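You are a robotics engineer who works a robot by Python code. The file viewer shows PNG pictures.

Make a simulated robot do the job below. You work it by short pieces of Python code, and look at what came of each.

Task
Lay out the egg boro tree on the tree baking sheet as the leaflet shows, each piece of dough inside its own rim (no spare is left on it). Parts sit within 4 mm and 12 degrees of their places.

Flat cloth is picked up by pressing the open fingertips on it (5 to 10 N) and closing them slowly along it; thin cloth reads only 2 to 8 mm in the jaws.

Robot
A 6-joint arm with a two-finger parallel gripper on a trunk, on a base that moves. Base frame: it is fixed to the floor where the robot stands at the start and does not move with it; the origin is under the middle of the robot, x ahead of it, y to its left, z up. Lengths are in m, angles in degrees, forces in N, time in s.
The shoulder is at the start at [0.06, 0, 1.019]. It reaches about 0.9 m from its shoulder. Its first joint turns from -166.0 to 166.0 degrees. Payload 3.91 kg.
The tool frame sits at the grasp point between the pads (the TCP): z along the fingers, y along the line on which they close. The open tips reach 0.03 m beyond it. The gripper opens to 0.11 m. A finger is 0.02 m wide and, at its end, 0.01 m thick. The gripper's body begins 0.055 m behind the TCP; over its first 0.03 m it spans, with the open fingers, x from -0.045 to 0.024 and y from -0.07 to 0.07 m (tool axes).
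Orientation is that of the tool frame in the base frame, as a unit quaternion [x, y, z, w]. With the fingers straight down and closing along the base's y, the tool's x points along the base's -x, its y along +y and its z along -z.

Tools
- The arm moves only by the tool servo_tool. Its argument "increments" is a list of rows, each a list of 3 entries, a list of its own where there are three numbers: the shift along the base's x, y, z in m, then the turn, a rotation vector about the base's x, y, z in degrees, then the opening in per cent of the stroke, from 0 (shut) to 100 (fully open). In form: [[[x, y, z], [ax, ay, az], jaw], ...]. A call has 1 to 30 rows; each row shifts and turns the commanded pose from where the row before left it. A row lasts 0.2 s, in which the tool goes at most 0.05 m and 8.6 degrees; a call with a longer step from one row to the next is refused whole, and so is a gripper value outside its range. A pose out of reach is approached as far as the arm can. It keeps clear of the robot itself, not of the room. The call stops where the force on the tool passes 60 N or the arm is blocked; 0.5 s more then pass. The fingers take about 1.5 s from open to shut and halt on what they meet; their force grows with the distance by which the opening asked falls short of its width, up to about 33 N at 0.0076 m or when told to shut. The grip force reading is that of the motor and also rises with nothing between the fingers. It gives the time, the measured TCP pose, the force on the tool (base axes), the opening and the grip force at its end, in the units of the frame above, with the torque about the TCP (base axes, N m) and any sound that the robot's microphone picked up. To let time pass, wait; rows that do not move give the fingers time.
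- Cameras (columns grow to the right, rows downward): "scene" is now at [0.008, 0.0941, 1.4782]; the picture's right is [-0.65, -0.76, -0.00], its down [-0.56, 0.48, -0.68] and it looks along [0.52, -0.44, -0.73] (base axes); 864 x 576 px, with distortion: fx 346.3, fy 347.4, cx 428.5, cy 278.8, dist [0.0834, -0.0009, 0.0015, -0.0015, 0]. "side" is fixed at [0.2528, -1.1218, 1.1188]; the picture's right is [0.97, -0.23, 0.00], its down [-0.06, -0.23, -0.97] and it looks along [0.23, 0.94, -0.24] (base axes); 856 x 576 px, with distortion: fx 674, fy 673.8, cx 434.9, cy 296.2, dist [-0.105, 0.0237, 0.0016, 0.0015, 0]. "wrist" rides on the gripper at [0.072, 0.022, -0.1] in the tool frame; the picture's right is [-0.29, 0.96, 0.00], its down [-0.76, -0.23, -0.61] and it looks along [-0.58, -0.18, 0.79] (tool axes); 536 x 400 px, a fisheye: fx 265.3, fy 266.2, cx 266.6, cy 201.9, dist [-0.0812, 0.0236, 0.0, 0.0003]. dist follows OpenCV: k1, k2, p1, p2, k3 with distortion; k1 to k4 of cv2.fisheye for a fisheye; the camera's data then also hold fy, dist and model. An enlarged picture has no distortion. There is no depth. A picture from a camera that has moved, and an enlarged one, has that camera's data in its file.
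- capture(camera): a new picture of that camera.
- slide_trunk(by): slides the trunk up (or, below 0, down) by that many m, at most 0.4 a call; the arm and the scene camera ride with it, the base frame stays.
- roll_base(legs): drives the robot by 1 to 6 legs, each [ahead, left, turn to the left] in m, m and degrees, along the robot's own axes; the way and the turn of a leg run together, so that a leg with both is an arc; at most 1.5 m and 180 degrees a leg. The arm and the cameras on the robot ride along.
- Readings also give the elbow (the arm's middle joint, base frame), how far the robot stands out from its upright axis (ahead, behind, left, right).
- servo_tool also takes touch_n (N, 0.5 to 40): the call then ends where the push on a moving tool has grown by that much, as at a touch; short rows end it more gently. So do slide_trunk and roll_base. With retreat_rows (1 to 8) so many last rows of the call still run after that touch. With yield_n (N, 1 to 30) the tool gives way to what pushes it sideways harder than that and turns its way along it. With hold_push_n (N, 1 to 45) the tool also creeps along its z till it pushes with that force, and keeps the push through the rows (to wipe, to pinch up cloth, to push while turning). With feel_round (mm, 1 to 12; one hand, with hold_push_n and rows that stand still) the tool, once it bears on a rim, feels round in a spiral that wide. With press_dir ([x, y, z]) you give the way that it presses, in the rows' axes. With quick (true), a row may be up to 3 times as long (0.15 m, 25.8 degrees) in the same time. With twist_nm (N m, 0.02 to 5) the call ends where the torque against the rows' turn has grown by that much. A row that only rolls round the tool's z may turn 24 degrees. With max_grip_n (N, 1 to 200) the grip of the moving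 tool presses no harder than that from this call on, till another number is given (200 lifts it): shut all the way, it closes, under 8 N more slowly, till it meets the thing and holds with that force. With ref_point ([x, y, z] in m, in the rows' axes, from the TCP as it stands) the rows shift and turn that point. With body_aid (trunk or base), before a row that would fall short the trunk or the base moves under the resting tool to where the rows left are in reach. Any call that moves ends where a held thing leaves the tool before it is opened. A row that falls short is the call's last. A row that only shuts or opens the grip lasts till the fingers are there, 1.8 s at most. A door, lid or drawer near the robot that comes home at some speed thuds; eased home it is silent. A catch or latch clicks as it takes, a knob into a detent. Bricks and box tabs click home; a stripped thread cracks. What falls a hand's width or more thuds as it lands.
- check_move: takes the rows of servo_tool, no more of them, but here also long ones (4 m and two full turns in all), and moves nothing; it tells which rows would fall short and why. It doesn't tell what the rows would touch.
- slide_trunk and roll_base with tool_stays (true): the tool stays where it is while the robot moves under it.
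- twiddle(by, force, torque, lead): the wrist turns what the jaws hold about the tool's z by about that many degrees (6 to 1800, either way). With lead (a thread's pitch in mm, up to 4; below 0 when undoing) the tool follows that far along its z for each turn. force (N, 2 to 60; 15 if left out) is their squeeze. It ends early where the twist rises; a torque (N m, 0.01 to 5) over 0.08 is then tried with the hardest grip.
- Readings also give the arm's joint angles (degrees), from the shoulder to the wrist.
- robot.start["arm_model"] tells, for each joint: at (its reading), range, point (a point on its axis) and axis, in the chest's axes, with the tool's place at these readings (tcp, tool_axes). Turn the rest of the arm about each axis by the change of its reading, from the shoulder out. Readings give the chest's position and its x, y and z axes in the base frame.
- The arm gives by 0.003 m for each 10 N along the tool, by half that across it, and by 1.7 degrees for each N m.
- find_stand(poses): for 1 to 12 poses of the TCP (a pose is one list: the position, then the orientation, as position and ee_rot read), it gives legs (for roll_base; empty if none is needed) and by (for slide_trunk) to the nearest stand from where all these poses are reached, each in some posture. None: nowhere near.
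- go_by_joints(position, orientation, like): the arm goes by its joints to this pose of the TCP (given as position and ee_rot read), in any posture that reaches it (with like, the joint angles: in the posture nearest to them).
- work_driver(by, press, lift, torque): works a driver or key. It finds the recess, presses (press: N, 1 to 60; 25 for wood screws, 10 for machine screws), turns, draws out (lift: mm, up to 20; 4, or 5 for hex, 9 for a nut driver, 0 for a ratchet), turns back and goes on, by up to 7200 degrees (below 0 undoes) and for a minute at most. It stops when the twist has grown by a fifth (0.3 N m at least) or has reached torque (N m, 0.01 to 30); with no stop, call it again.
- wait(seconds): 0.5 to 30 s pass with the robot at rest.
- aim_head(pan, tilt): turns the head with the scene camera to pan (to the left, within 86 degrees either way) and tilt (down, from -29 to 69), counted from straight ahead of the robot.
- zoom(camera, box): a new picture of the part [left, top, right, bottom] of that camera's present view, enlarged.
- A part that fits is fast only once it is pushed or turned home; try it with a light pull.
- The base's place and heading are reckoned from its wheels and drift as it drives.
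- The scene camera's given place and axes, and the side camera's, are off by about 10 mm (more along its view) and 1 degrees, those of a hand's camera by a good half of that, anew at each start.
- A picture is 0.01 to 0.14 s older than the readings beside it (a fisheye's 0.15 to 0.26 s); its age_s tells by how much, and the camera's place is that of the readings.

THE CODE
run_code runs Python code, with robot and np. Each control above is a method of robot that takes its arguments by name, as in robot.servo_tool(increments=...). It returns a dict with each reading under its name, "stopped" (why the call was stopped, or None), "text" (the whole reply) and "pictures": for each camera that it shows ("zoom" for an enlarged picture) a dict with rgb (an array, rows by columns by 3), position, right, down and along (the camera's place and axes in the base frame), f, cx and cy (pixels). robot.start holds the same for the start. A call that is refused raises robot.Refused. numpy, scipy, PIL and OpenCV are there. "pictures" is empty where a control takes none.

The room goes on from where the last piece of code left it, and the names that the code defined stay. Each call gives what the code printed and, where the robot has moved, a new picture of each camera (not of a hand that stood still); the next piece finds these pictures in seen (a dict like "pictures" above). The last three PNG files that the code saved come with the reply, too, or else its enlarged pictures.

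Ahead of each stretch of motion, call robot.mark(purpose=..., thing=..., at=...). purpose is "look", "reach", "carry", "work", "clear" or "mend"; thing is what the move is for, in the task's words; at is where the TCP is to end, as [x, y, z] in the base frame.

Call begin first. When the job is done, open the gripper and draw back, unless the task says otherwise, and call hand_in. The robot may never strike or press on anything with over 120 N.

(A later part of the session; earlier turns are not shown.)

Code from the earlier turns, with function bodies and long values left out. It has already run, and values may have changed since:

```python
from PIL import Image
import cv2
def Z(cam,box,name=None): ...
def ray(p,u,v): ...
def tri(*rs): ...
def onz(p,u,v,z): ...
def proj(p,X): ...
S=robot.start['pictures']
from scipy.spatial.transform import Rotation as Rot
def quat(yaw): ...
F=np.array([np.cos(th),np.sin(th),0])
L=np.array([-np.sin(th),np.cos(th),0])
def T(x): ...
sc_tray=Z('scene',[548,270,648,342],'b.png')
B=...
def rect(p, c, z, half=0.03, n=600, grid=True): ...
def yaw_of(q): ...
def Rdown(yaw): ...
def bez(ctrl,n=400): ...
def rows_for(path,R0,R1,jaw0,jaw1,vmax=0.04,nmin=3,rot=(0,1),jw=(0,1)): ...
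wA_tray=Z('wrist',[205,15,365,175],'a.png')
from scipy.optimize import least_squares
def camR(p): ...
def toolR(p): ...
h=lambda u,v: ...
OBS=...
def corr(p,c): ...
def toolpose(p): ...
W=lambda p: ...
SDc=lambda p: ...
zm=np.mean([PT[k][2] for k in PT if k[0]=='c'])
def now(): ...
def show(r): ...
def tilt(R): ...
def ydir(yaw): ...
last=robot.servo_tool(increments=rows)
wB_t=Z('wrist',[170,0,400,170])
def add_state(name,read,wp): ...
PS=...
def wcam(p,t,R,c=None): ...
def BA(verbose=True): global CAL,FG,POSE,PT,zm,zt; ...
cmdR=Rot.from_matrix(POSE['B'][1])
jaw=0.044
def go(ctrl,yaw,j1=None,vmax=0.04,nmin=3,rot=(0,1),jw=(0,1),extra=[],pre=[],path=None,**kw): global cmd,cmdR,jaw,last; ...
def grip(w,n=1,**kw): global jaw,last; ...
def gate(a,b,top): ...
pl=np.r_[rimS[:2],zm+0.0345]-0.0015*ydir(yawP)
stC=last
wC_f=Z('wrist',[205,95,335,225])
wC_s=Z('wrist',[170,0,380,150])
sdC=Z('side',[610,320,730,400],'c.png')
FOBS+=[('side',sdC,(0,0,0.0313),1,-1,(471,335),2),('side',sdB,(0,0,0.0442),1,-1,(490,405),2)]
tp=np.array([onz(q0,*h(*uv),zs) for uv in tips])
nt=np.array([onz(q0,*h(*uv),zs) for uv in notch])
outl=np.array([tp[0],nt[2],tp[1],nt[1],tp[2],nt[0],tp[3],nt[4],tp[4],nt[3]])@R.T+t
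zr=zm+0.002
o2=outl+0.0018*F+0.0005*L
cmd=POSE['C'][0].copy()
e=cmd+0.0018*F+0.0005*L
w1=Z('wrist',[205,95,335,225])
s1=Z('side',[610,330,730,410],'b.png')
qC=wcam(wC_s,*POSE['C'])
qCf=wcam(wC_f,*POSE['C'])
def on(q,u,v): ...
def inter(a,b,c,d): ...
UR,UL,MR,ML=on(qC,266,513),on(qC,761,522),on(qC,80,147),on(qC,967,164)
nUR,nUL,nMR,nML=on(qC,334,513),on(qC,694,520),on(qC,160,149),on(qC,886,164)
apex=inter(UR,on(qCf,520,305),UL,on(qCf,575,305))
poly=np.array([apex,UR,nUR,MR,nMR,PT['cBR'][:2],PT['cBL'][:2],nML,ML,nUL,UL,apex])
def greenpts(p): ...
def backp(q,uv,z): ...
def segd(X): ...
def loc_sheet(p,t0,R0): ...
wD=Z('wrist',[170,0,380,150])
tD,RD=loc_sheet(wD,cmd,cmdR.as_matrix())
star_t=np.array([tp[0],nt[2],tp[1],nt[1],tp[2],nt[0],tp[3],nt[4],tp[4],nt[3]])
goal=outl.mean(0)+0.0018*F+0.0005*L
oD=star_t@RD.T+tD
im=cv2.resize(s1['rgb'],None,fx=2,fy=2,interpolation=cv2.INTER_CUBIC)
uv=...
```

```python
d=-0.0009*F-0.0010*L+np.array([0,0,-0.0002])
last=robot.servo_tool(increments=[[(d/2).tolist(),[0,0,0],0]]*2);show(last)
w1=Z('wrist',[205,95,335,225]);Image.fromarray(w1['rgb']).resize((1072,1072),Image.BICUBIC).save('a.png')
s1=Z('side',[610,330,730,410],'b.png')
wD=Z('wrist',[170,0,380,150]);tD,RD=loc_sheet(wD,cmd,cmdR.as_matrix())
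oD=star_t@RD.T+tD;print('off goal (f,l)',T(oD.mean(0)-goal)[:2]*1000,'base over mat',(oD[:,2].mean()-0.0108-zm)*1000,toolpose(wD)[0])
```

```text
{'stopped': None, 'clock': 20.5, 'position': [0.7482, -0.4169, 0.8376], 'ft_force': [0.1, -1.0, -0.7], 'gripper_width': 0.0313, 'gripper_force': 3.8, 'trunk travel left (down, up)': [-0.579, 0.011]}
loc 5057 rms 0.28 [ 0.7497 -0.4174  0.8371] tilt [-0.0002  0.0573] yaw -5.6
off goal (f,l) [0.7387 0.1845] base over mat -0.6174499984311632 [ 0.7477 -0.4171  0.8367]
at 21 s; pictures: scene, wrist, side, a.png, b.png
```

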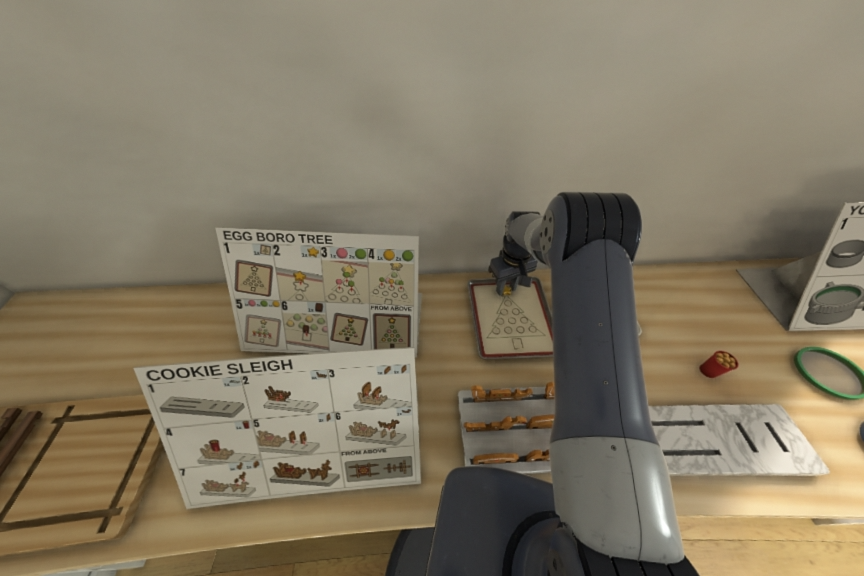

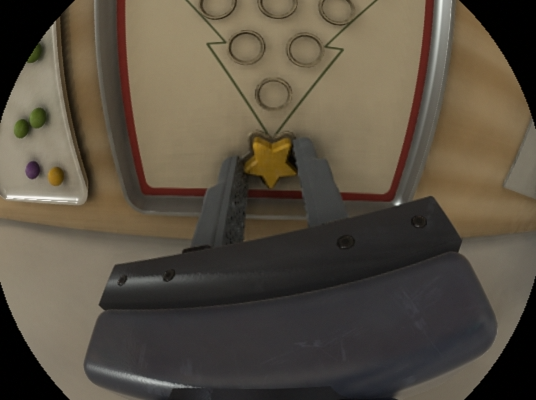

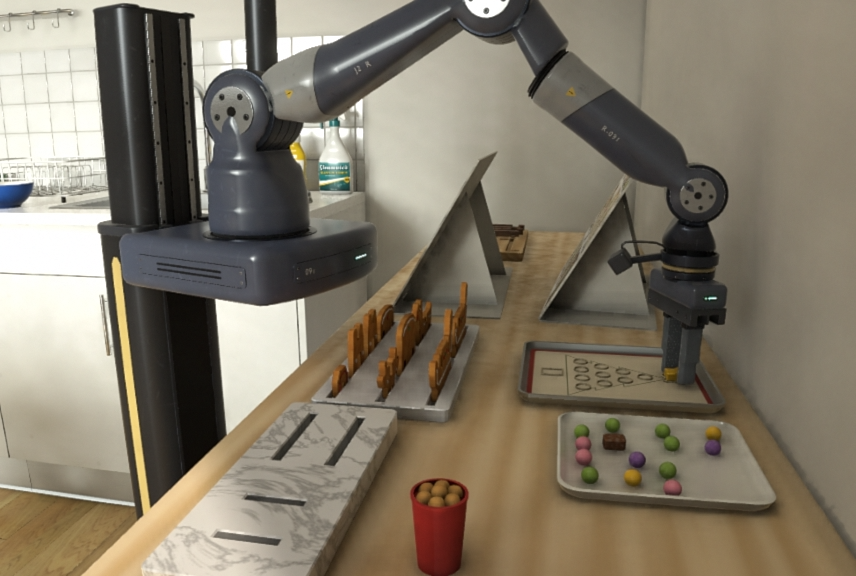

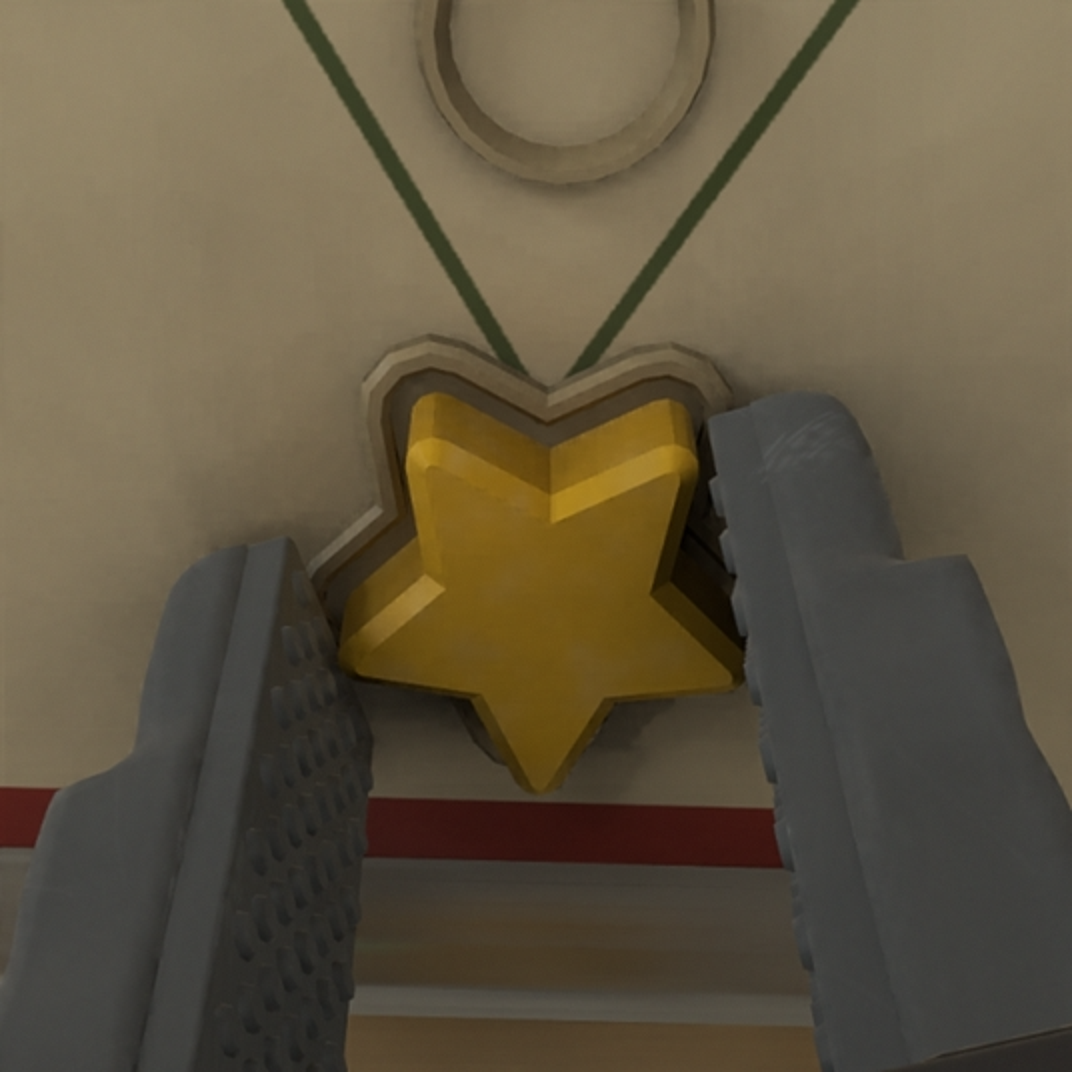

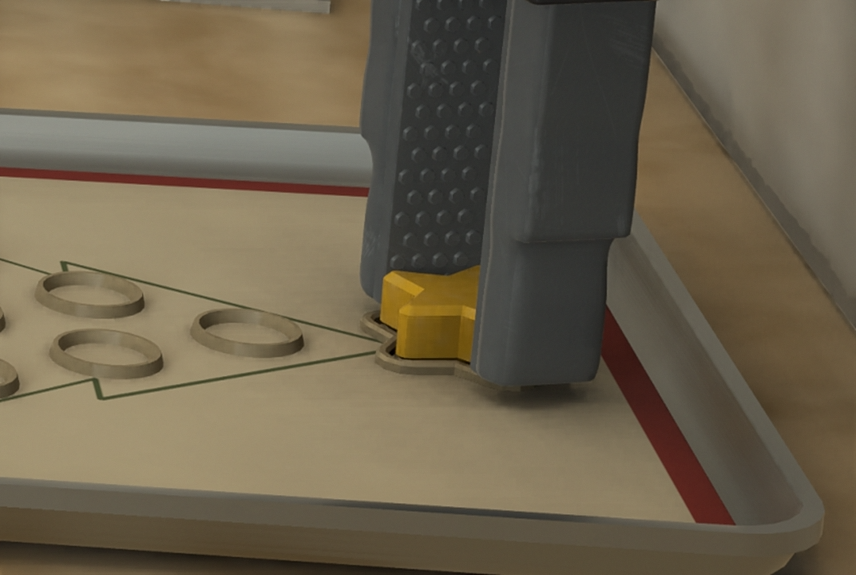

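```python
cmd=np.array([0.7484,-0.4174,0.8375])
cT=0.788*F-0.313*L
qA=wcam(wA_tray,*POSE['A']);qB=wcam(wB_t,*POSE['B'])
def gridim(im,c,half):
    n=im.shape[0];im=im.copy();tc=T(c)
    for v in np.arange(np.ceil((tc[0]-half)*50),(tc[0]+half)*50):
        y=int(round((n-1)/2-(v/50-tc[0])*n/2/half));cv2.line(im,(0,y),(n,y),(0,0,255),1);cv2.putText(im,str(int(v*20)),(2,y-2),0,0.45,(255,255,0),1)
    for v in np.arange(np.ceil((tc[1]-half)*50),(tc[1]+half)*50):
        x=int(round((n-1)/2-(v/50-tc[1])*n/2/half));cv2.line(im,(x,0),(x,n),(0,0,255),1);cv2.putText(im,str(int(v*20)),(x+2,12),0,0.45,(255,255,0),1)
    return im
sdT=Z('side',[545,400,785,520])
Image.fromarray(gridim(rect(qA,cT,0.811,0.1,1000),cT,0.1)).save('a.png')
Image.fromarray(gridim(rect(corr(sc_tray,CAL['sc0']),cT,0.811,0.1,1000),cT,0.1)).save('b.png')
Image.fromarray(gridim(rect(SDc(sdT),cT,0.811,0.1,1000),cT,0.1)).save('c.png')
for k in PT: print(k,T(PT[k])*1000)
```

```text
cBL [714.2111 -13.1314 803.1843]
cBR [ 710.7815 -161.3698  803.2475]
cML [747.9997 -34.0816 803.1742]
cMR [ 745.5195 -141.8771  803.2223]
cUL [783.7486 -52.9806 803.1525]
cUR [ 781.9814 -124.8346  803.2467]
g1 [ 804.4102 -263.9725  809.7173]
g2 [ 808.4746 -292.7237  809.7656]
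g3 [ 753.4565 -255.556   809.7225]
g4 [ 719.851  -276.9046  809.7397]
g5 [ 721.6949 -367.4545  809.7306]
g6 [ 794.6232 -349.2961  809.7506]
p1 [ 719.4787 -305.1202  809.7512]
p2 [ 718.2469 -332.8158  809.7618]
p3 [ 792.7604 -382.8145  809.7808]
r1 [812.5795 -89.0382 804.8878]
r10 [ 730.3877 -133.7523  804.8728]
r2 [785.9003 -72.7157 804.8718]
r3 [ 784.9875 -104.0656  804.8831]
r4 [759.1567 -56.6832 804.8683]
r5 [758.4905 -87.7211 804.872 ]
r6 [ 757.7093 -118.8415  804.8715]
r7 [732.6207 -40.531  804.912 ]
r8 [731.846  -71.639  804.8911]
r9 [ 731.1398 -102.7364  804.8874]
v1 [ 848.2882 -296.9938  809.7595]
v2 [ 768.9217 -331.5868  809.7353]
y1 [ 856.6968 -264.2107  809.7911]
y2 [ 760.1189 -367.1965  809.7493]
at 21 s; pictures: a.png, b.png, c.png
```

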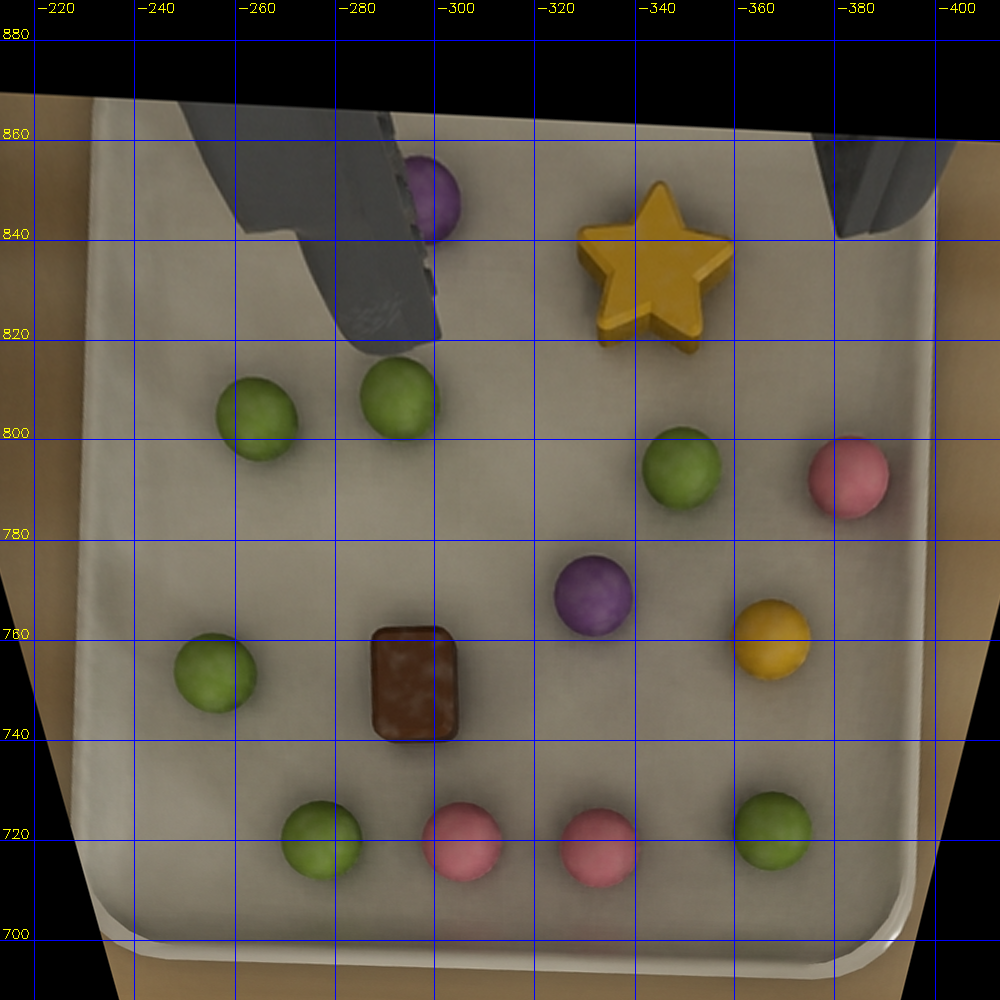

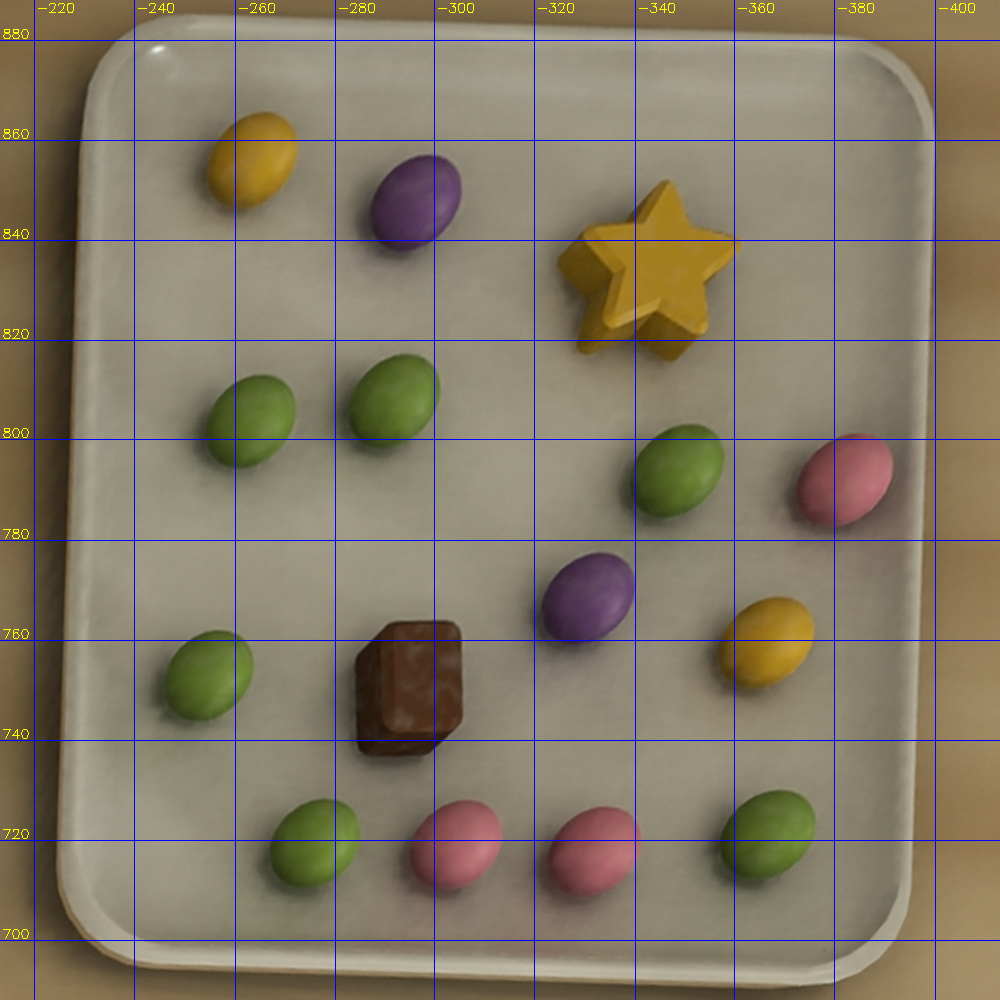

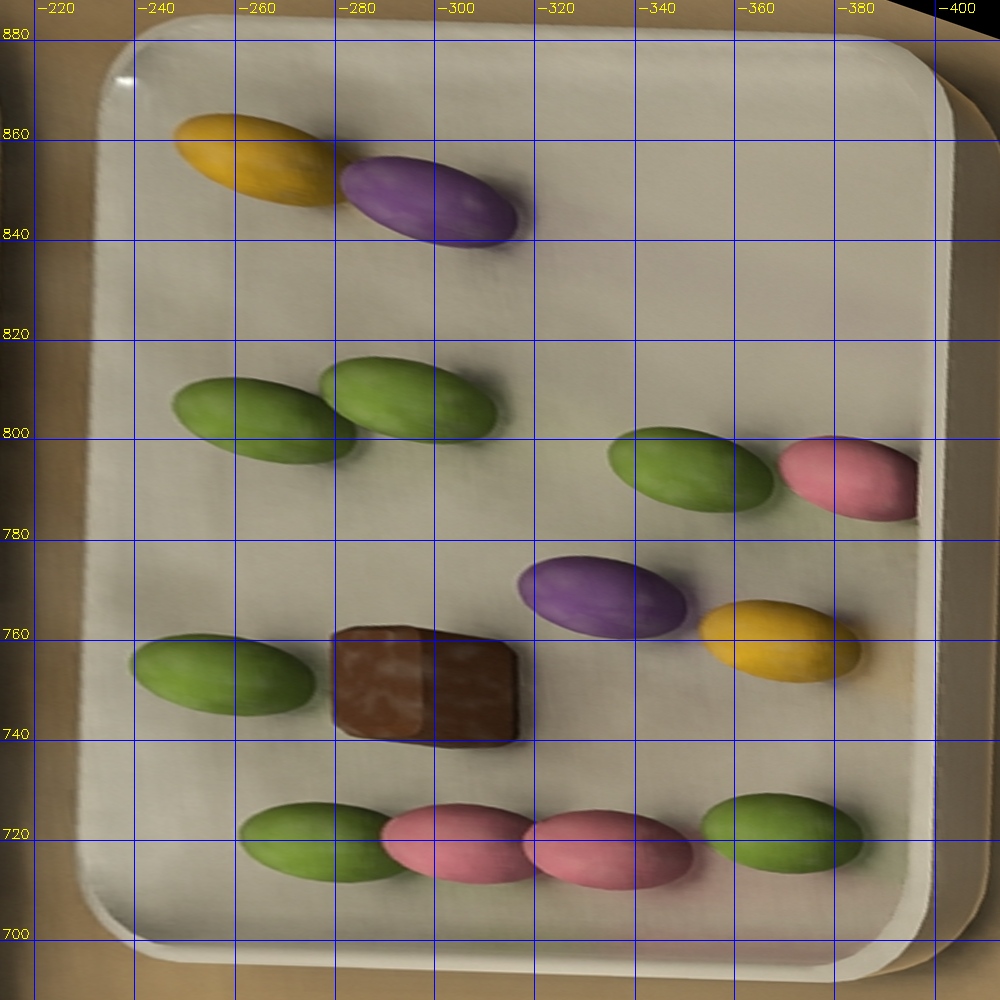

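```python
from functools import lru_cache
import itertools
TB={k:T(PT[k])[:2]*1000 for k in B}
def rot2(a): a=np.radians(a);return np.array([[np.cos(a),-np.sin(a)],[np.sin(a),np.cos(a)]])
trk=np.array([751.3,-296.0])
tk=np.array([[a,b] for a in np.linspace(-9.5,9.5,9) for b in (-6.5,6.5)]+[[a,b] for a in (-9.5,9.5) for b in np.linspace(-6.5,6.5,7)])+trk
def clear(c,psi,w,dx,obst,rad,tray=True):
    M=rot2(psi);o=c+M@np.array([dx,0])   # local x = ahead, y = closing line
    rel=(obst-o)@M
    ex=np.maximum(np.abs(rel[:,0])-10,0);ey=np.maximum(np.abs(np.abs(rel[:,1])-(w/2+5.25))-5.25,0)
    cl=(np.hypot(ex,ey)-rad).min()
    if tray:
        cs_=np.array([[a,b] for a in (-10,10) for b in (-w/2-10.5,w/2+10.5)])@M.T+o
        q=(cs_-[788.8,-313.7])@rot2(-1.6)
        cl=min(cl,(np.array([89.7,80.1])-np.abs(q)).min())
    body=np.array([[45,45],[45,-45],[28,72],[28,-72],[-24,72],[-24,-72],[-105,40],[-105,0]])@M.T+o
    return min(cl,922-8-body[:,0].max())
@lru_cache(None)
def best(k,gone):
    ob_=[TB[j] for j in TB if j!=k and j not in gone];obst=np.vstack([ob_,tk]);rad=np.r_[[8]*len(ob_),[2]*len(tk)]
    out=[]
    for psi in range(-100,101,5):
        for w in (21,22,23,24,26,28):
            for dx in (-4,-2,0,2,4):
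                cl=clear(TB[k],psi,w,dx,obst,rad);m=min(cl,w/2-8+0.5,5.5)
                out.append((m-abs(psi)*0.012-abs(dx)*0.15+0.01*min(cl,8),round(cl,1),psi,w,dx))
    return max(out)
def bst(k,gone): return best(k,frozenset(j for j in gone if np.linalg.norm(TB[j]-TB[k])<48))
for k in TB:
    if k[0]=='v': continue
    nb=[j for j in TB if j!=k and j[0]!='v' and np.linalg.norm(TB[j]-TB[k])<48]
    for n in range(len(nb)+1):
        for g_ in itertools.combinations(nb,n): print(k,g_,np.round(bst(k,g_),1))
```

```text
y1 () [  3.7   3.7 -10.   23.    0. ]
g1 () [  5.    6.6 -50.   26.    0. ]
g1 ('g2',) [ 5.6  6.2  0.  26.   0. ]
g2 () [  5.    6.6 -50.   28.    0. ]
g2 ('g1',) [ 5.6 23.4  0.  28.   0. ]
g3 () [ 4.7  6.1 70.  26.   0. ]
g3 ('g4',) [ 4.7  6.1 70.  26.   0. ]
g4 () [-0.3  0.8 40.  21.   4. ]
g4 ('g3',) [-0.3  0.8 40.  21.   4. ]
g4 ('p1',) [ 5.6  9.1  0.  28.   0. ]
g4 ('g3', 'p1') [ 5.6  9.1  0.  28.   0. ]
p1 () [-1.3 -1.3  0.  21.   0. ]
p1 ('g4',) [ 1.8  2.8 35.  21.   4. ]
p1 ('p2',) [-0.8 -0.8  0.  21.   0. ]
p1 ('g4', 'p2') [ 5.6  9.5  0.  28.   0. ]
p2 () [  0.9   2.  -40.   21.    4. ]
p2 ('p1',) [ 4.3  4.3  5.  24.   0. ]
p2 ('g5',) [  0.9   2.  -40.   21.    4. ]
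p2 ('p1', 'g5') [ 5.6  9.1  0.  26.   0. ]
g5 () [ 3.   3.2  0.  21.   0. ]
g5 ('p2',) [ 3.   3.2  0.  21.   0. ]
g5 ('y2',) [ 3.   3.2  0.  21.   0. ]
g5 ('p2', 'y2') [ 3.   3.2  0.  21.   0. ]
y2 () [  4.7   5.7 -75.   26.    0. ]
y2 ('g5',) [  4.8   6.4 -65.   26.    0. ]
y2 ('g6',) [  4.7   5.7 -75.   26.    0. ]
y2 ('p3',) [ 4.8  5.5 60.  26.   0. ]
y2 ('g5', 'g6') [  4.8   6.4 -65.   26.    0. ]
y2 ('g5', 'p3') [ 4.8  5.8 60.  26.   0. ]
y2 ('g6', 'p3') [ 4.8  5.5 60.  26.   0. ]
y2 ('g5', 'g6', 'p3') [ 4.8  5.8 60.  26.   0. ]
g6 () [  5.    6.4 -50.   26.    0. ]
g6 ('y2',) [  5.    6.5 -50.   28.    0. ]
g6 ('p3',) [ 5.6  7.7  0.  28.   0. ]
g6 ('y2', 'p3') [ 5.6  7.7  0.  28.   0. ]
p3 () [ 2.2  3.8 85.  23.   4. ]
p3 ('y2',) [ 2.9  4.5 90.  24.   4. ]
p3 ('g6',) [ 2.2  3.8 85.  23.   4. ]
p3 ('y2', 'g6') [ 2.9  4.5 90.  24.   4. ]
at 21 s; pictures: none, as the robot has not moved
```

```python
def Rtool(psi,roll=0):
    # psi: turn from the table's axes; roll: lean about the fingers' width (tool x)
    return Rdown(psi-23)*Rot.from_euler('x',roll,degrees=True)
def run(rows,end,R1,j1,**kw):
    global cmd,cmdR,jaw,last
    last=robot.servo_tool(increments=rows,**kw);show(last)
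    cmd=np.array(end,float);cmdR=R1;jaw=j1
    if last['stopped']: print(last['text']);raise RuntimeError('stopped')
def arc_rows(end,R1,j1,top=0.895,vmax=0.04):
    path=gate(cmd,end,top)
    s=np.r_[0,np.cumsum(np.linalg.norm(np.diff(path,axis=0),axis=1))]
    rv=(R1*cmdR.inv()).as_rotvec(degrees=True)
    for n in range(8,31):
        t=np.linspace(0,1,n+1);u=0.9*(3*t**2-2*t**3)+0.1*t
        pts=np.stack([np.interp(u*s[-1],s,path[:,i]) for i in range(3)],1)
        i0=int(np.argmax(pts[:,2]>cmd[2]+0.014))
        tr=np.clip((np.arange(n+1)-i0)/(n-1-i0),0,1);ur=0.3*(3*tr**2-2*tr**3)+0.7*tr
        dp=np.diff(pts,axis=0);dr=np.diff(ur)[:,None]*rv
        if np.linalg.norm(dp,axis=1).max()<=vmax and np.linalg.norm(dr,axis=1).max()<=8.4: break
    pts[:i0+1,:2]=cmd[:2];dp=np.diff(pts,axis=0)
    return [[dp[i].tolist(),dr[i].tolist(),float((j1 if i>i0 else jaw)/0.11*100)] for i in range(n)]
def arc(end,R1,j1=None,**k):
    j1=jaw if j1 is None else j1
    run(arc_rows(end,R1,j1,**k),end,R1,j1)
def cmask(rgb,col):
    lab=cv2.cvtColor(cv2.GaussianBlur(rgb,(0,0),0.8),cv2.COLOR_RGB2HSV).astype(float);H,Sa,V=lab[...,0]*2,lab[...,1]/255,lab[...,2]
    if col=='g': return (H>58)&(H<110)&(Sa>0.42)&(V>12)
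    if col=='y': return (H>25)&(H<52)&(Sa>0.62)&(V>25)
    if col=='p': return ((H>335)|(H<14))&(Sa>0.27)&(V>25)
    if col=='v': return (H>260)&(H<335)&(Sa>0.25)
def fitball(q,X,col,dbg=None):
    # centre of a ball near X from its outline; gives the ray and the range by its size
    uv=proj(q,X)[0];dist=np.linalg.norm(X-q['position']);rp=q['f']*0.008/dist
    m=cv2.morphologyEx(cmask(q['rgb'],col).astype(np.uint8),cv2.MORPH_OPEN,np.ones((3,3),np.uint8))
    n,lab,stt,cen=cv2.connectedComponentsWithStats(m)
    ok=[i for i in range(1,n) if stt[i,4]>0.6*rp**2]
    i=min(ok,key=lambda i:np.linalg.norm(cen[i]-uv))
    if np.linalg.norm(cen[i]-uv)>1.5*rp: raise RuntimeError('ball not where expected')
    ct=max(cv2.findContours((lab==i).astype(np.uint8),cv2.RETR_EXTERNAL,cv2.CHAIN_APPROX_NONE)[0],key=len)[:,0].astype(float)
    dirs=lambda c:(lambda d:d/np.linalg.norm(d,axis=1)[:,None])(((c[:,0:1]-q['cx'])/q['f'])*q['right']+((c[:,1:2]-q['cy'])/q['f'])*q['down']+q['along'])
    D=dirs(ct)
    f=lambda x:(np.arccos(np.clip(D@dirs(x[None,:2])[0],-1,1))*q['f']-x[2])
    so=least_squares(f,np.r_[cen[i],rp],loss='cauchy',f_scale=0.7);x=so.x
    if dbg is not None: cv2.polylines(dbg,[ct.astype(np.int32)],True,(255,0,0),1)
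    return dirs(x[None,:2])[0],0.008/np.sin((x[2]+0.5)/q['f']),np.median(np.abs(f(x)))
ZB=0.0268
zb=np.mean([PT[k][2] for k in B])
def see_ball(k,save='a.png'):
    p=Z('wrist',[205,85,335,215]);R=cmdR.as_matrix();q=wcam(p,cmd,R);dbg=p['rgb'].copy()
    d,rng,e=fitball(q,PT[k],k[0],dbg);o=q['position'];X=o+d*(zb-o[2])/d[2]
    print(k,'seen - map (tool mm)',R.T@(X-PT[k])*1000,'world',(X-PT[k])*1000,'z by size',round((o+d*rng)[2]-zb,4),'fit',round(e,2),'| readings-cmd',(np.array(last['position'])-cmd)*1000,(toolpose(p)[0]-cmd)*1000)
    if save: Image.fromarray(dbg).save(save)
    return X
def to_ball(k,psi,w,dx=0,roll=0,hov=0.016,name=None,zball=ZB):
    global inhand
    R1=Rtool(psi,roll);inhand=np.array([dx/1000,0,zball])
    g=PT[k]-R1.apply(inhand)
    robot.mark(purpose='reach',thing=name or {'g':'green','p':'pink','y':'yellow'}[k[0]]+' ball of dough',at=g.tolist())
    arc(g-R1.apply([0,0,hov]),R1,w/1000)
    return see_ball(k)
robot.mark(purpose='clear',thing='star of dough',at=cmd.tolist())
grip(0.038)
X=to_ball('g3',70,26)
Z('side',[625,335,725,405],'b.png');Z('side',[555,375,675,460],'c.png')
```

```text
{'stopped': None, 'clock': 21.1, 'position': [0.7482, -0.4165, 0.8378], 'ft_force': [0.1, 0.5, 0.3], 'gripper_width': 0.0383, 'gripper_force': 0.1, 'trunk travel left (down, up)': [-0.579, 0.011]}
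{'stopped': None, 'clock': 23.9, 'position': [0.5932, -0.5301, 0.853], 'ft_force': [-0.2, 0.2, -0.1], 'gripper_width': 0.0264, 'gripper_force': 0.1, 'trunk travel left (down, up)': [-0.579, 0.011]}
g3 seen - map (tool mm) [-1.201  -0.9282 -0.0279] world [1.4979 0.2453 0.0279] z by size -0.0031 fit 0.24 | readings-cmd [-0.5067 -0.4605  0.4775] [-1.3711 -0.5677 -0.4577]
at 24 s; pictures: scene, wrist, side, a.png, b.png, c.png
```

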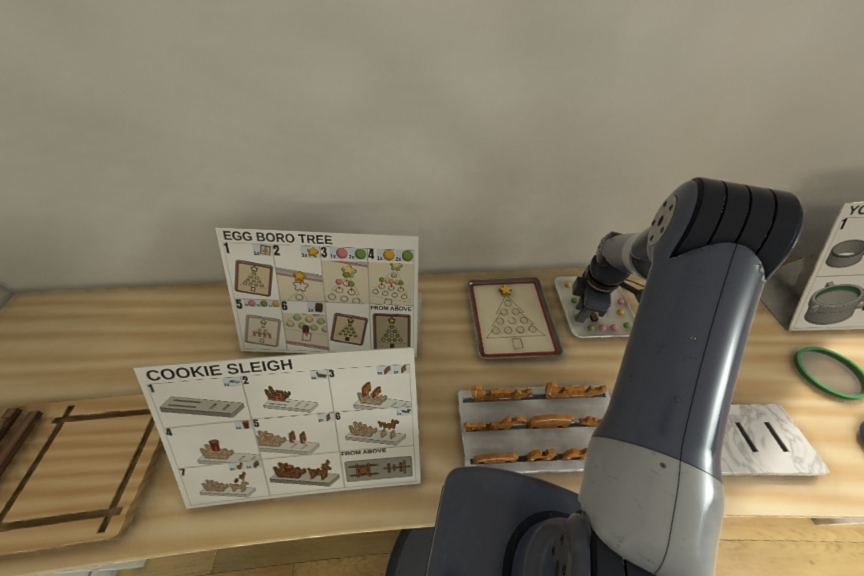

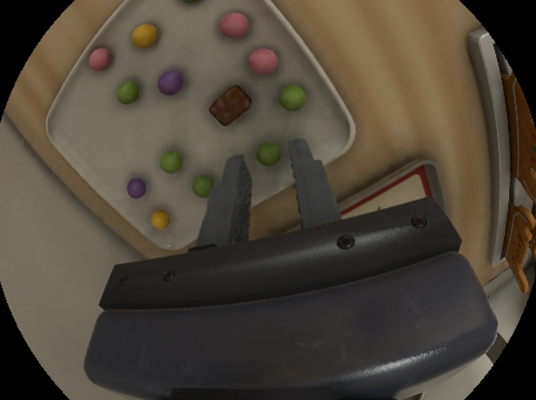

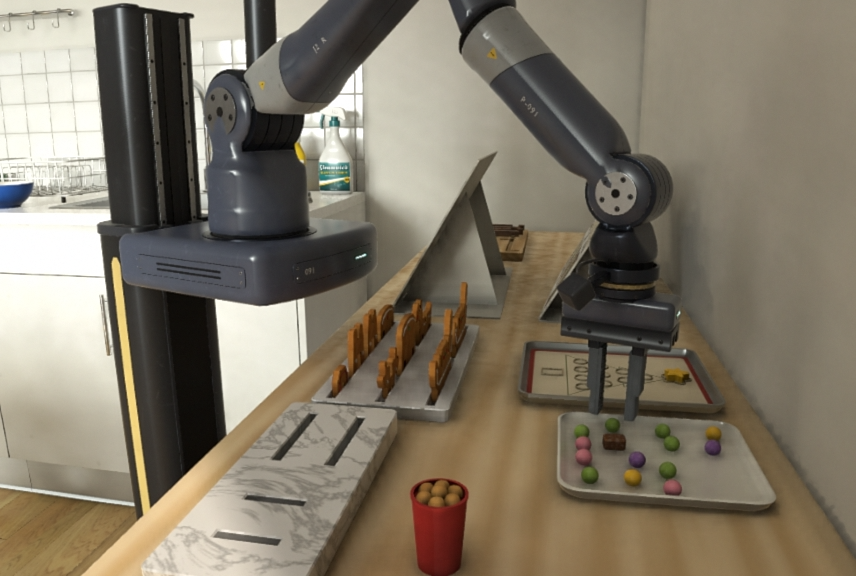

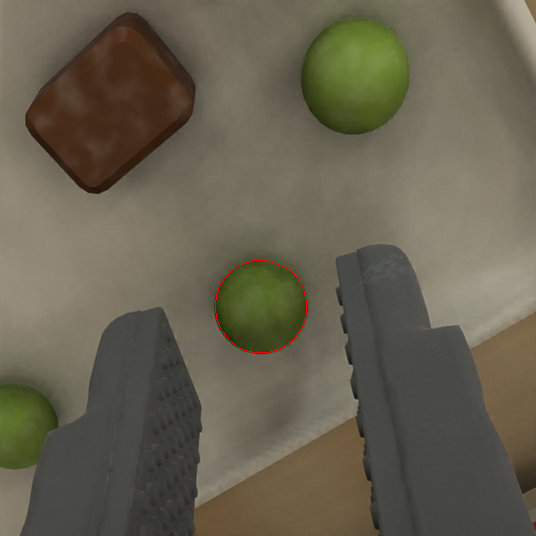

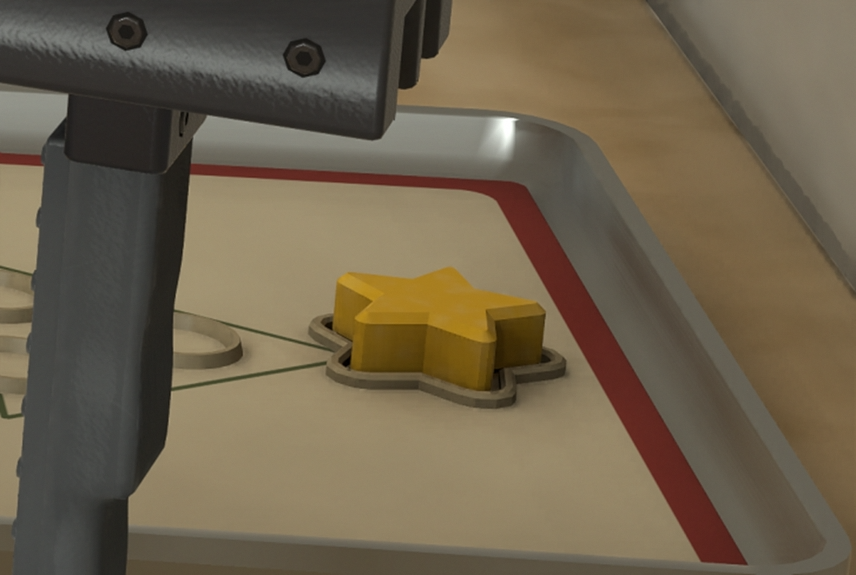

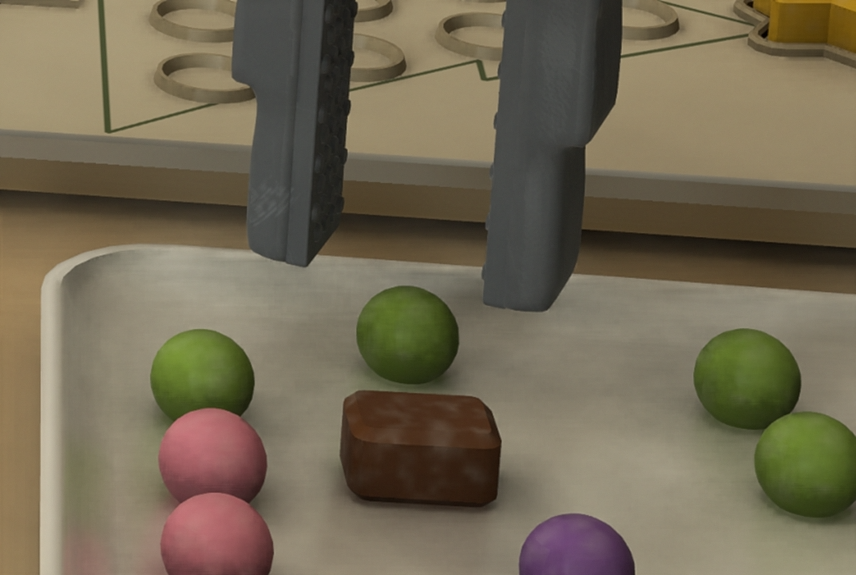

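```python
def add_tray_state(name,keys,box,fing=None,sbox=None):
    p=Z('wrist',box);add_state(name,last,p);PS[id(p)]=name
    q=wcam(p,cmd,cmdR.as_matrix());dbg=p['rgb'].copy()
    for k in keys:
        try:
            d,rng,e=fitball(q,PT[k],k[0],dbg)
            if e<0.45: OBS.append(('wrist',p,k,tuple(proj(q,q['position']+d)[0]),0.4))
            else: print('skip',k,e)
        except Exception as ex: print(k,ex)
    if fing:
        s=Z('side',sbox);PS[id(s)]=name
        for sx,sy,uv in fing: FOBS.append(('side',s,(0,0,last['gripper_width']),sx,sy,uv,1.5))
    Image.fromarray(dbg).save('a.png')
add_tray_state('E',['g3','g4','p1','p2','v2','g6','g2','v1','y1','y2'],[110,20,330,235],[(1,1,(306,267)),(-1,1,(339,224)),(1,-1,(484,304))],[555,375,675,460])
BA(False);zb=np.mean([PT[k][2] for k in B]);print(cmd,PT['g3'])
X=see_ball('g3',None)
```

```text
rms 0.4855613396755987 finger [-0.0003  0.0008]
sc0 [-3.4187 -7.6977 16.5794] [-0.1118  0.1344  0.0236]
scA [-3.8032 -7.8749 16.9992] [-0.1314  0.1579 -0.0215]
side [-9.4805  0.1218  4.4686] [-0.3661  1.2418  0.2044]
wrist [-1.8699  4.1962 -6.2962] [ 0.0412 -0.0215  0.0852]
O [-0.0012 -0.4426  1.1585] [ 0.0678 -0.0735 -0.    ] -42.55356412544021
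A [ 0.5928 -0.617   0.9496] [ 0.1303 -0.4027 -0.0006] -8.627843942780611
B [ 0.6335 -0.6439  0.8574] [-0.0993  0.0999 -0.0001] -9.017078950551578
C [ 0.7472 -0.4171  0.8567] [-0.1429  0.254  -0.0004] -6.549570286088387
E [ 0.5926 -0.53    0.8526] [-0.0232  0.1735  0.0001] 46.436188585109946
finger res [-0.5  0.5 -0.2 -0.2 -0.9 -0.6 -0.7 -3.6 -0.6  0.6 -0.5  0.5 -1.3 -0.1 -0.2  0.1  0.2  0.5 -1.1 -0.5 -1.3  0.6  0.   0.   0.  -0.   1.  -0.9  0.1
 -0.6 -2.4  0.4  1.4  0.4 -1.5 -0.2 -1.5 -0.3 -2.4 -0.4]
tray 0.8017523179531864 mat 0.8032051039682417
[ 0.5937 -0.5296  0.8525] [ 0.5938 -0.5297  0.8097]
g3 seen - map (tool mm) [-1.1599 -0.7399 -0.0266] world [1.3322 0.3437 0.0266] z by size -0.003 fit 0.22 | readings-cmd [-0.5067 -0.4605  0.4775] [-1.3711 -0.5677 -0.4577]
at 24 s; pictures: a.png
```

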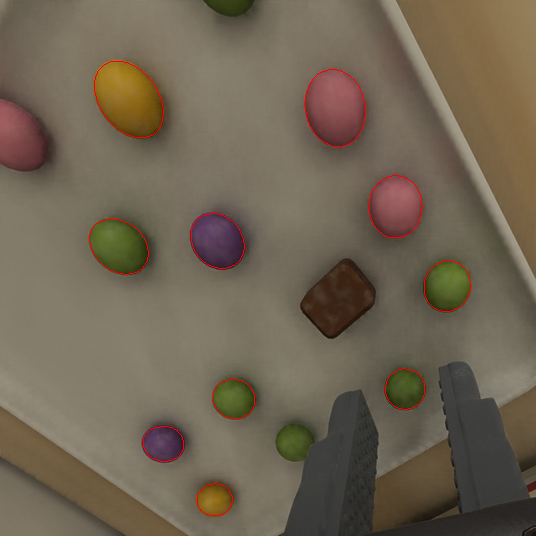

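```python
def ball_in_tool(col,save=None):
    p=Z('wrist',[205,85,335,215]);q=wcam(p,np.zeros(3),np.eye(3));dbg=p['rgb'].copy()
    d,rng,e=fitball(q,inhand,col,dbg);o=q['position'];X=o+d*(inhand[2]-o[2])/d[2]
    print('in hand',X*1000,'z by size',round((o+d*rng)[2]*1000,1),'fit',round(e,2))
    if save: Image.fromarray(dbg).save(save)
    return X
def down(end,vmax=0.007,**kw):
    up=-cmdR.apply([0,0,1]);hgt=(cmd-end)@up
    rows=rows_for(bez([cmd,end+up*hgt*0.8,end+up*hgt*0.6,end]),cmdR,cmdR,jaw,jaw,vmax)
    run(rows,end,cmdR,jaw,**kw)
def take(k,X,close=True):
    global cmd
    cmd=cmd-np.r_[(X-PT[k])[:2],0]
    down(PT[k]-cmdR.apply(inhand))
    if close:
        ball_in_tool(k[0])
        grip(0,max_grip_n=4)
    return ball_in_tool(k[0],'a.png')
bt=take('g3',X)
Z('side',[555,375,675,460],'b.png');
```

```text
{'stopped': None, 'clock': 25.1, 'position': [0.5946, -0.5306, 0.837], 'ft_force': [-0.2, 0.6, 0.2], 'gripper_width': 0.0264, 'gripper_force': 0.0, 'trunk travel left (down, up)': [-0.579, 0.011]}
in hand [ 0.6401  1.4691 26.8   ] z by size 29.6 fit 0.24
{'stopped': None, 'clock': 26.3, 'position': [0.5944, -0.5306, 0.8369], 'ft_force': [-0.2, -0.2, -0.3], 'gripper_width': 0.0152, 'gripper_force': 3.5, 'trunk travel left (down, up)': [-0.579, 0.011]}
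in hand [-0.453  -0.1084 26.8   ] z by size 29.0 fit 0.32
at 26 s; pictures: scene, wrist, side, a.png, b.png
```

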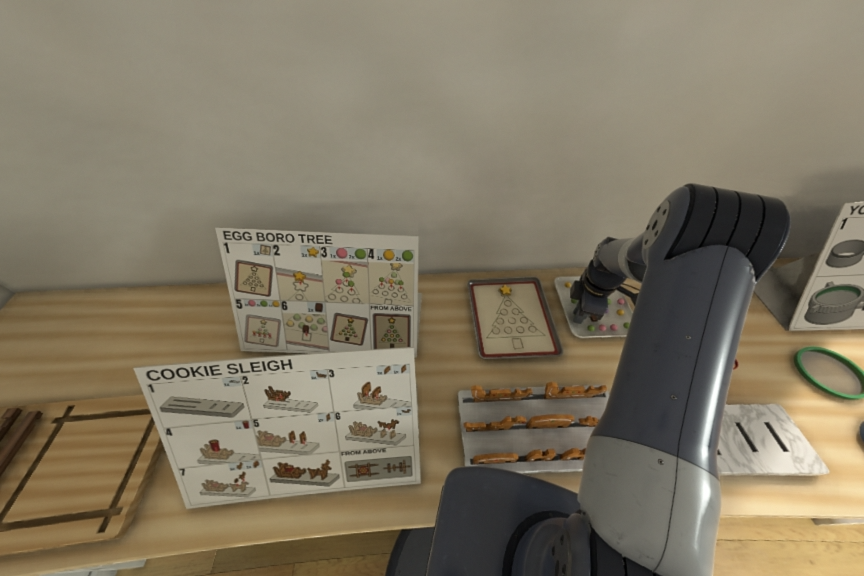

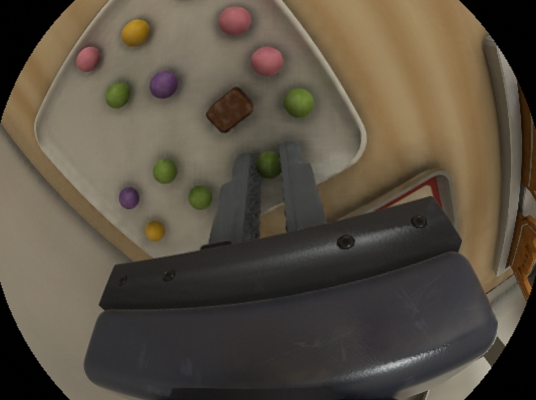

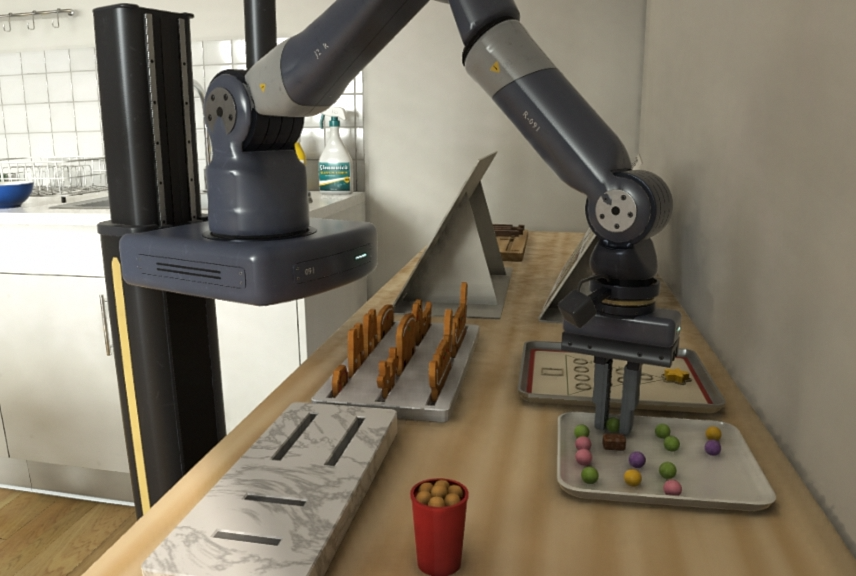

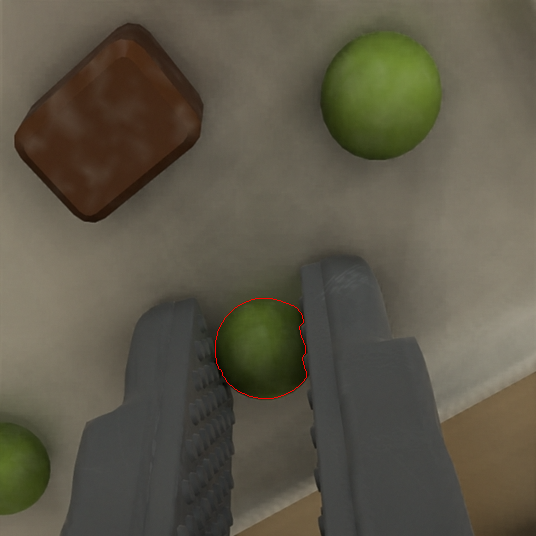

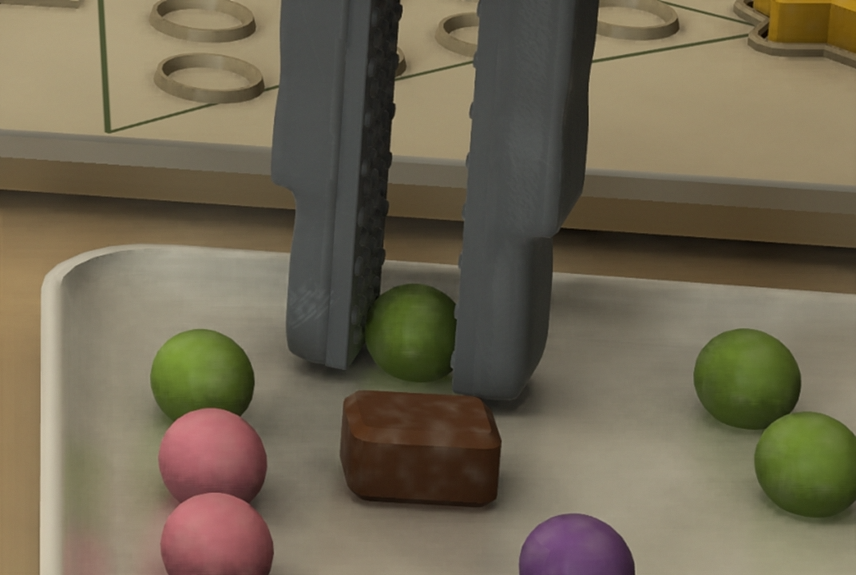

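```python
left=set(B)-{'g3'}
def loc_tray(skip=(),box=[130,15,400,225]):
    p=Z('wrist',box);R0=cmdR.as_matrix();q=wcam(p,cmd,R0);ob=[]
    for k in sorted(left):
        uv=proj(q,PT[k])[0]
        if k in skip or not(25<uv[0]<510 and 25<uv[1]<510): continue
        try:
            d,rng,e=fitball(q,PT[k],k[0])
            if e<0.4 and abs(rng/np.linalg.norm(PT[k]-q['position'])-1.02)<0.05: ob.append((k,proj(q,q['position']+d)[0]))
        except Exception: pass
    pose=lambda x:(cmd+x[:3],Rot.from_rotvec(x[3:]).as_matrix()@R0)
    f=lambda x:np.r_[np.concatenate([(proj(wcam(p,*pose(x)),PT[k])[0]-uv)/0.4 for k,uv in ob]),x[:3]/0.002,x[3:5]/0.004,x[5]/0.01]
    so=least_squares(f,np.zeros(6),x_scale=0.001,loss='soft_l1');x=so.x
    print('tray loc',[k for k,_ in ob],'true-cmd',x[:3]*1000,np.degrees(x[3:]),'res',np.abs(f(x)[:-6]).max().round(1))
    return x
loc_tray()
# ring centres: from the close wrist view, as a regular pattern
c0=PT['r5']+0.02*F
rc={'r1':(516,214),'r2':(383,436),'r3':(638,443),'r4':(250,656),'r5':(505,663),'r6':(761,669)}
pat={'r1':(0,0),'r2':(-1,0.5),'r3':(-1,-0.5),'r4':(-2,1),'r5':(-2,0),'r6':(-2,-1),'r7':(-3,1.5),'r8':(-3,0.5),'r9':(-3,-0.5),'r10':(-3,-1.5)}
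A=np.array([[1,*pat[k]] for k in rc]);Y=np.array([[758.49+20-(v-499.5)*0.12,-87.72-(u-499.5)*0.12] for u,v in rc.values()])
co=np.linalg.lstsq(A,Y,rcond=None)[0]
RING={k:(lambda y:y[0]*F+y[1]*L+[0,0,zm])(np.array([1,*pat[k]])@co/1000) for k in pat}
for k in pat: print(k,T(RING[k])*1000,T(RING[k]-PT[k])[:2]*1000)
def ring_view(r,save='a.png'):
    p=Z('wrist',[205,85,335,215]);R=cmdR.as_matrix();q=wcam(p,cmd,R)
    im=rect(q,RING[r],zm+0.003,0.03,600).copy();cv2.circle(im,(300,300),92,(255,0,0),1)
    b=cmd+R@bt-RING[r];cv2.drawMarker(im,(int(round(299.5-b@L*1e4)),int(round(299.5-b@F*1e4))),(0,255,255),0,14)
    if save: Image.fromarray(np.hstack([im,cv2.resize(p['rgb'],(600,600))])).save(save)
def sheet_off():
    p=Z('wrist',[150,15,390,220]);t,R=loc_sheet(p,cmd,cmdR.as_matrix());print('true-cmd',(t-cmd)*1000,'| readings-cmd',(np.array(last['position'])-cmd)*1000,(toolpose(p)[0]-cmd)*1000);return t-cmd
def side_at(X,save='b.png'):
    uv=proj(SDc(S['side']),X)[0];return Z('side',[int(uv[0]-60),int(uv[1]-50),int(uv[0]+60),int(uv[1]+30)],save)
def to_ring(r,psi,name,hov=0.016):
    global pl
    R1=Rtool(psi);pl=RING[r]+[0,0,0.008+0.0007]-R1.apply(bt)
    robot.mark(purpose='carry',thing=name+' ball of dough to its rim',at=pl.tolist())
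    arc(pl+[0,0,hov],R1)
to_ring('r3',60,'green')
sheet_off()
last=robot.wait(seconds=0.5)
off=sheet_off();ring_view('r3');side_at(RING['r3']);bt=ball_in_tool('g')
```

```text
tray loc ['g1', 'g2', 'g4', 'p1', 'p2', 'v1', 'v2', 'y1', 'y2'] true-cmd [ 1.0813 -0.6677 -0.0238] [-0.094   0.1136 -0.099 ] res 0.6
r1 [812.666  -89.688  803.2051] [ 0.0357 -0.5325]
r2 [786.17   -73.728  803.2051] [ 0.2166 -0.896 ]
r3 [ 785.378  -104.376   803.2051] [ 0.3365 -0.2199]
r4 [759.674  -57.768  803.2051] [ 0.4609 -0.9686]
r5 [758.882  -88.416  803.2051] [ 0.3351 -0.6056]
r6 [ 758.09   -119.064   803.2051] [ 0.3243 -0.1591]
r7 [733.178  -41.808  803.2051] [ 0.4963 -1.1592]
r8 [732.386  -72.456  803.2051] [ 0.4799 -0.7278]
r9 [ 731.594  -103.104   803.2051] [ 0.3949 -0.3058]
r10 [ 730.802  -133.752   803.2051] [0.3561 0.036 ]
{'stopped': None, 'clock': 28.3, 'position': [0.6833, -0.4012, 0.8569], 'ft_force': [0.5, -0.4, 0.4], 'gripper_width': 0.0152, 'gripper_force': 2.7, 'trunk travel left (down, up)': [-0.579, 0.011]}
loc 1922 rms 0.24 [ 0.6839 -0.4012  0.8583] tilt [-0.1188  0.0839] yaw 37.11
true-cmd [2.1578 1.952  3.6284] | readings-cmd [1.5657 1.9363 2.1949] [2.0285 0.6095 0.3226]
loc 1982 rms 0.25 [ 0.6839 -0.402   0.8564] tilt [-0.1146  0.1713] yaw 37.18
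true-cmd [2.1292 1.1707 1.6629] | readings-cmd [1.3657 1.8363 2.3949] [1.7868 0.5453 0.4727]
in hand [-0.4465 -0.1268 26.8   ] z by size 28.3 fit 0.48
at 29 s; pictures: scene, wrist, side, a.png, b.png
```

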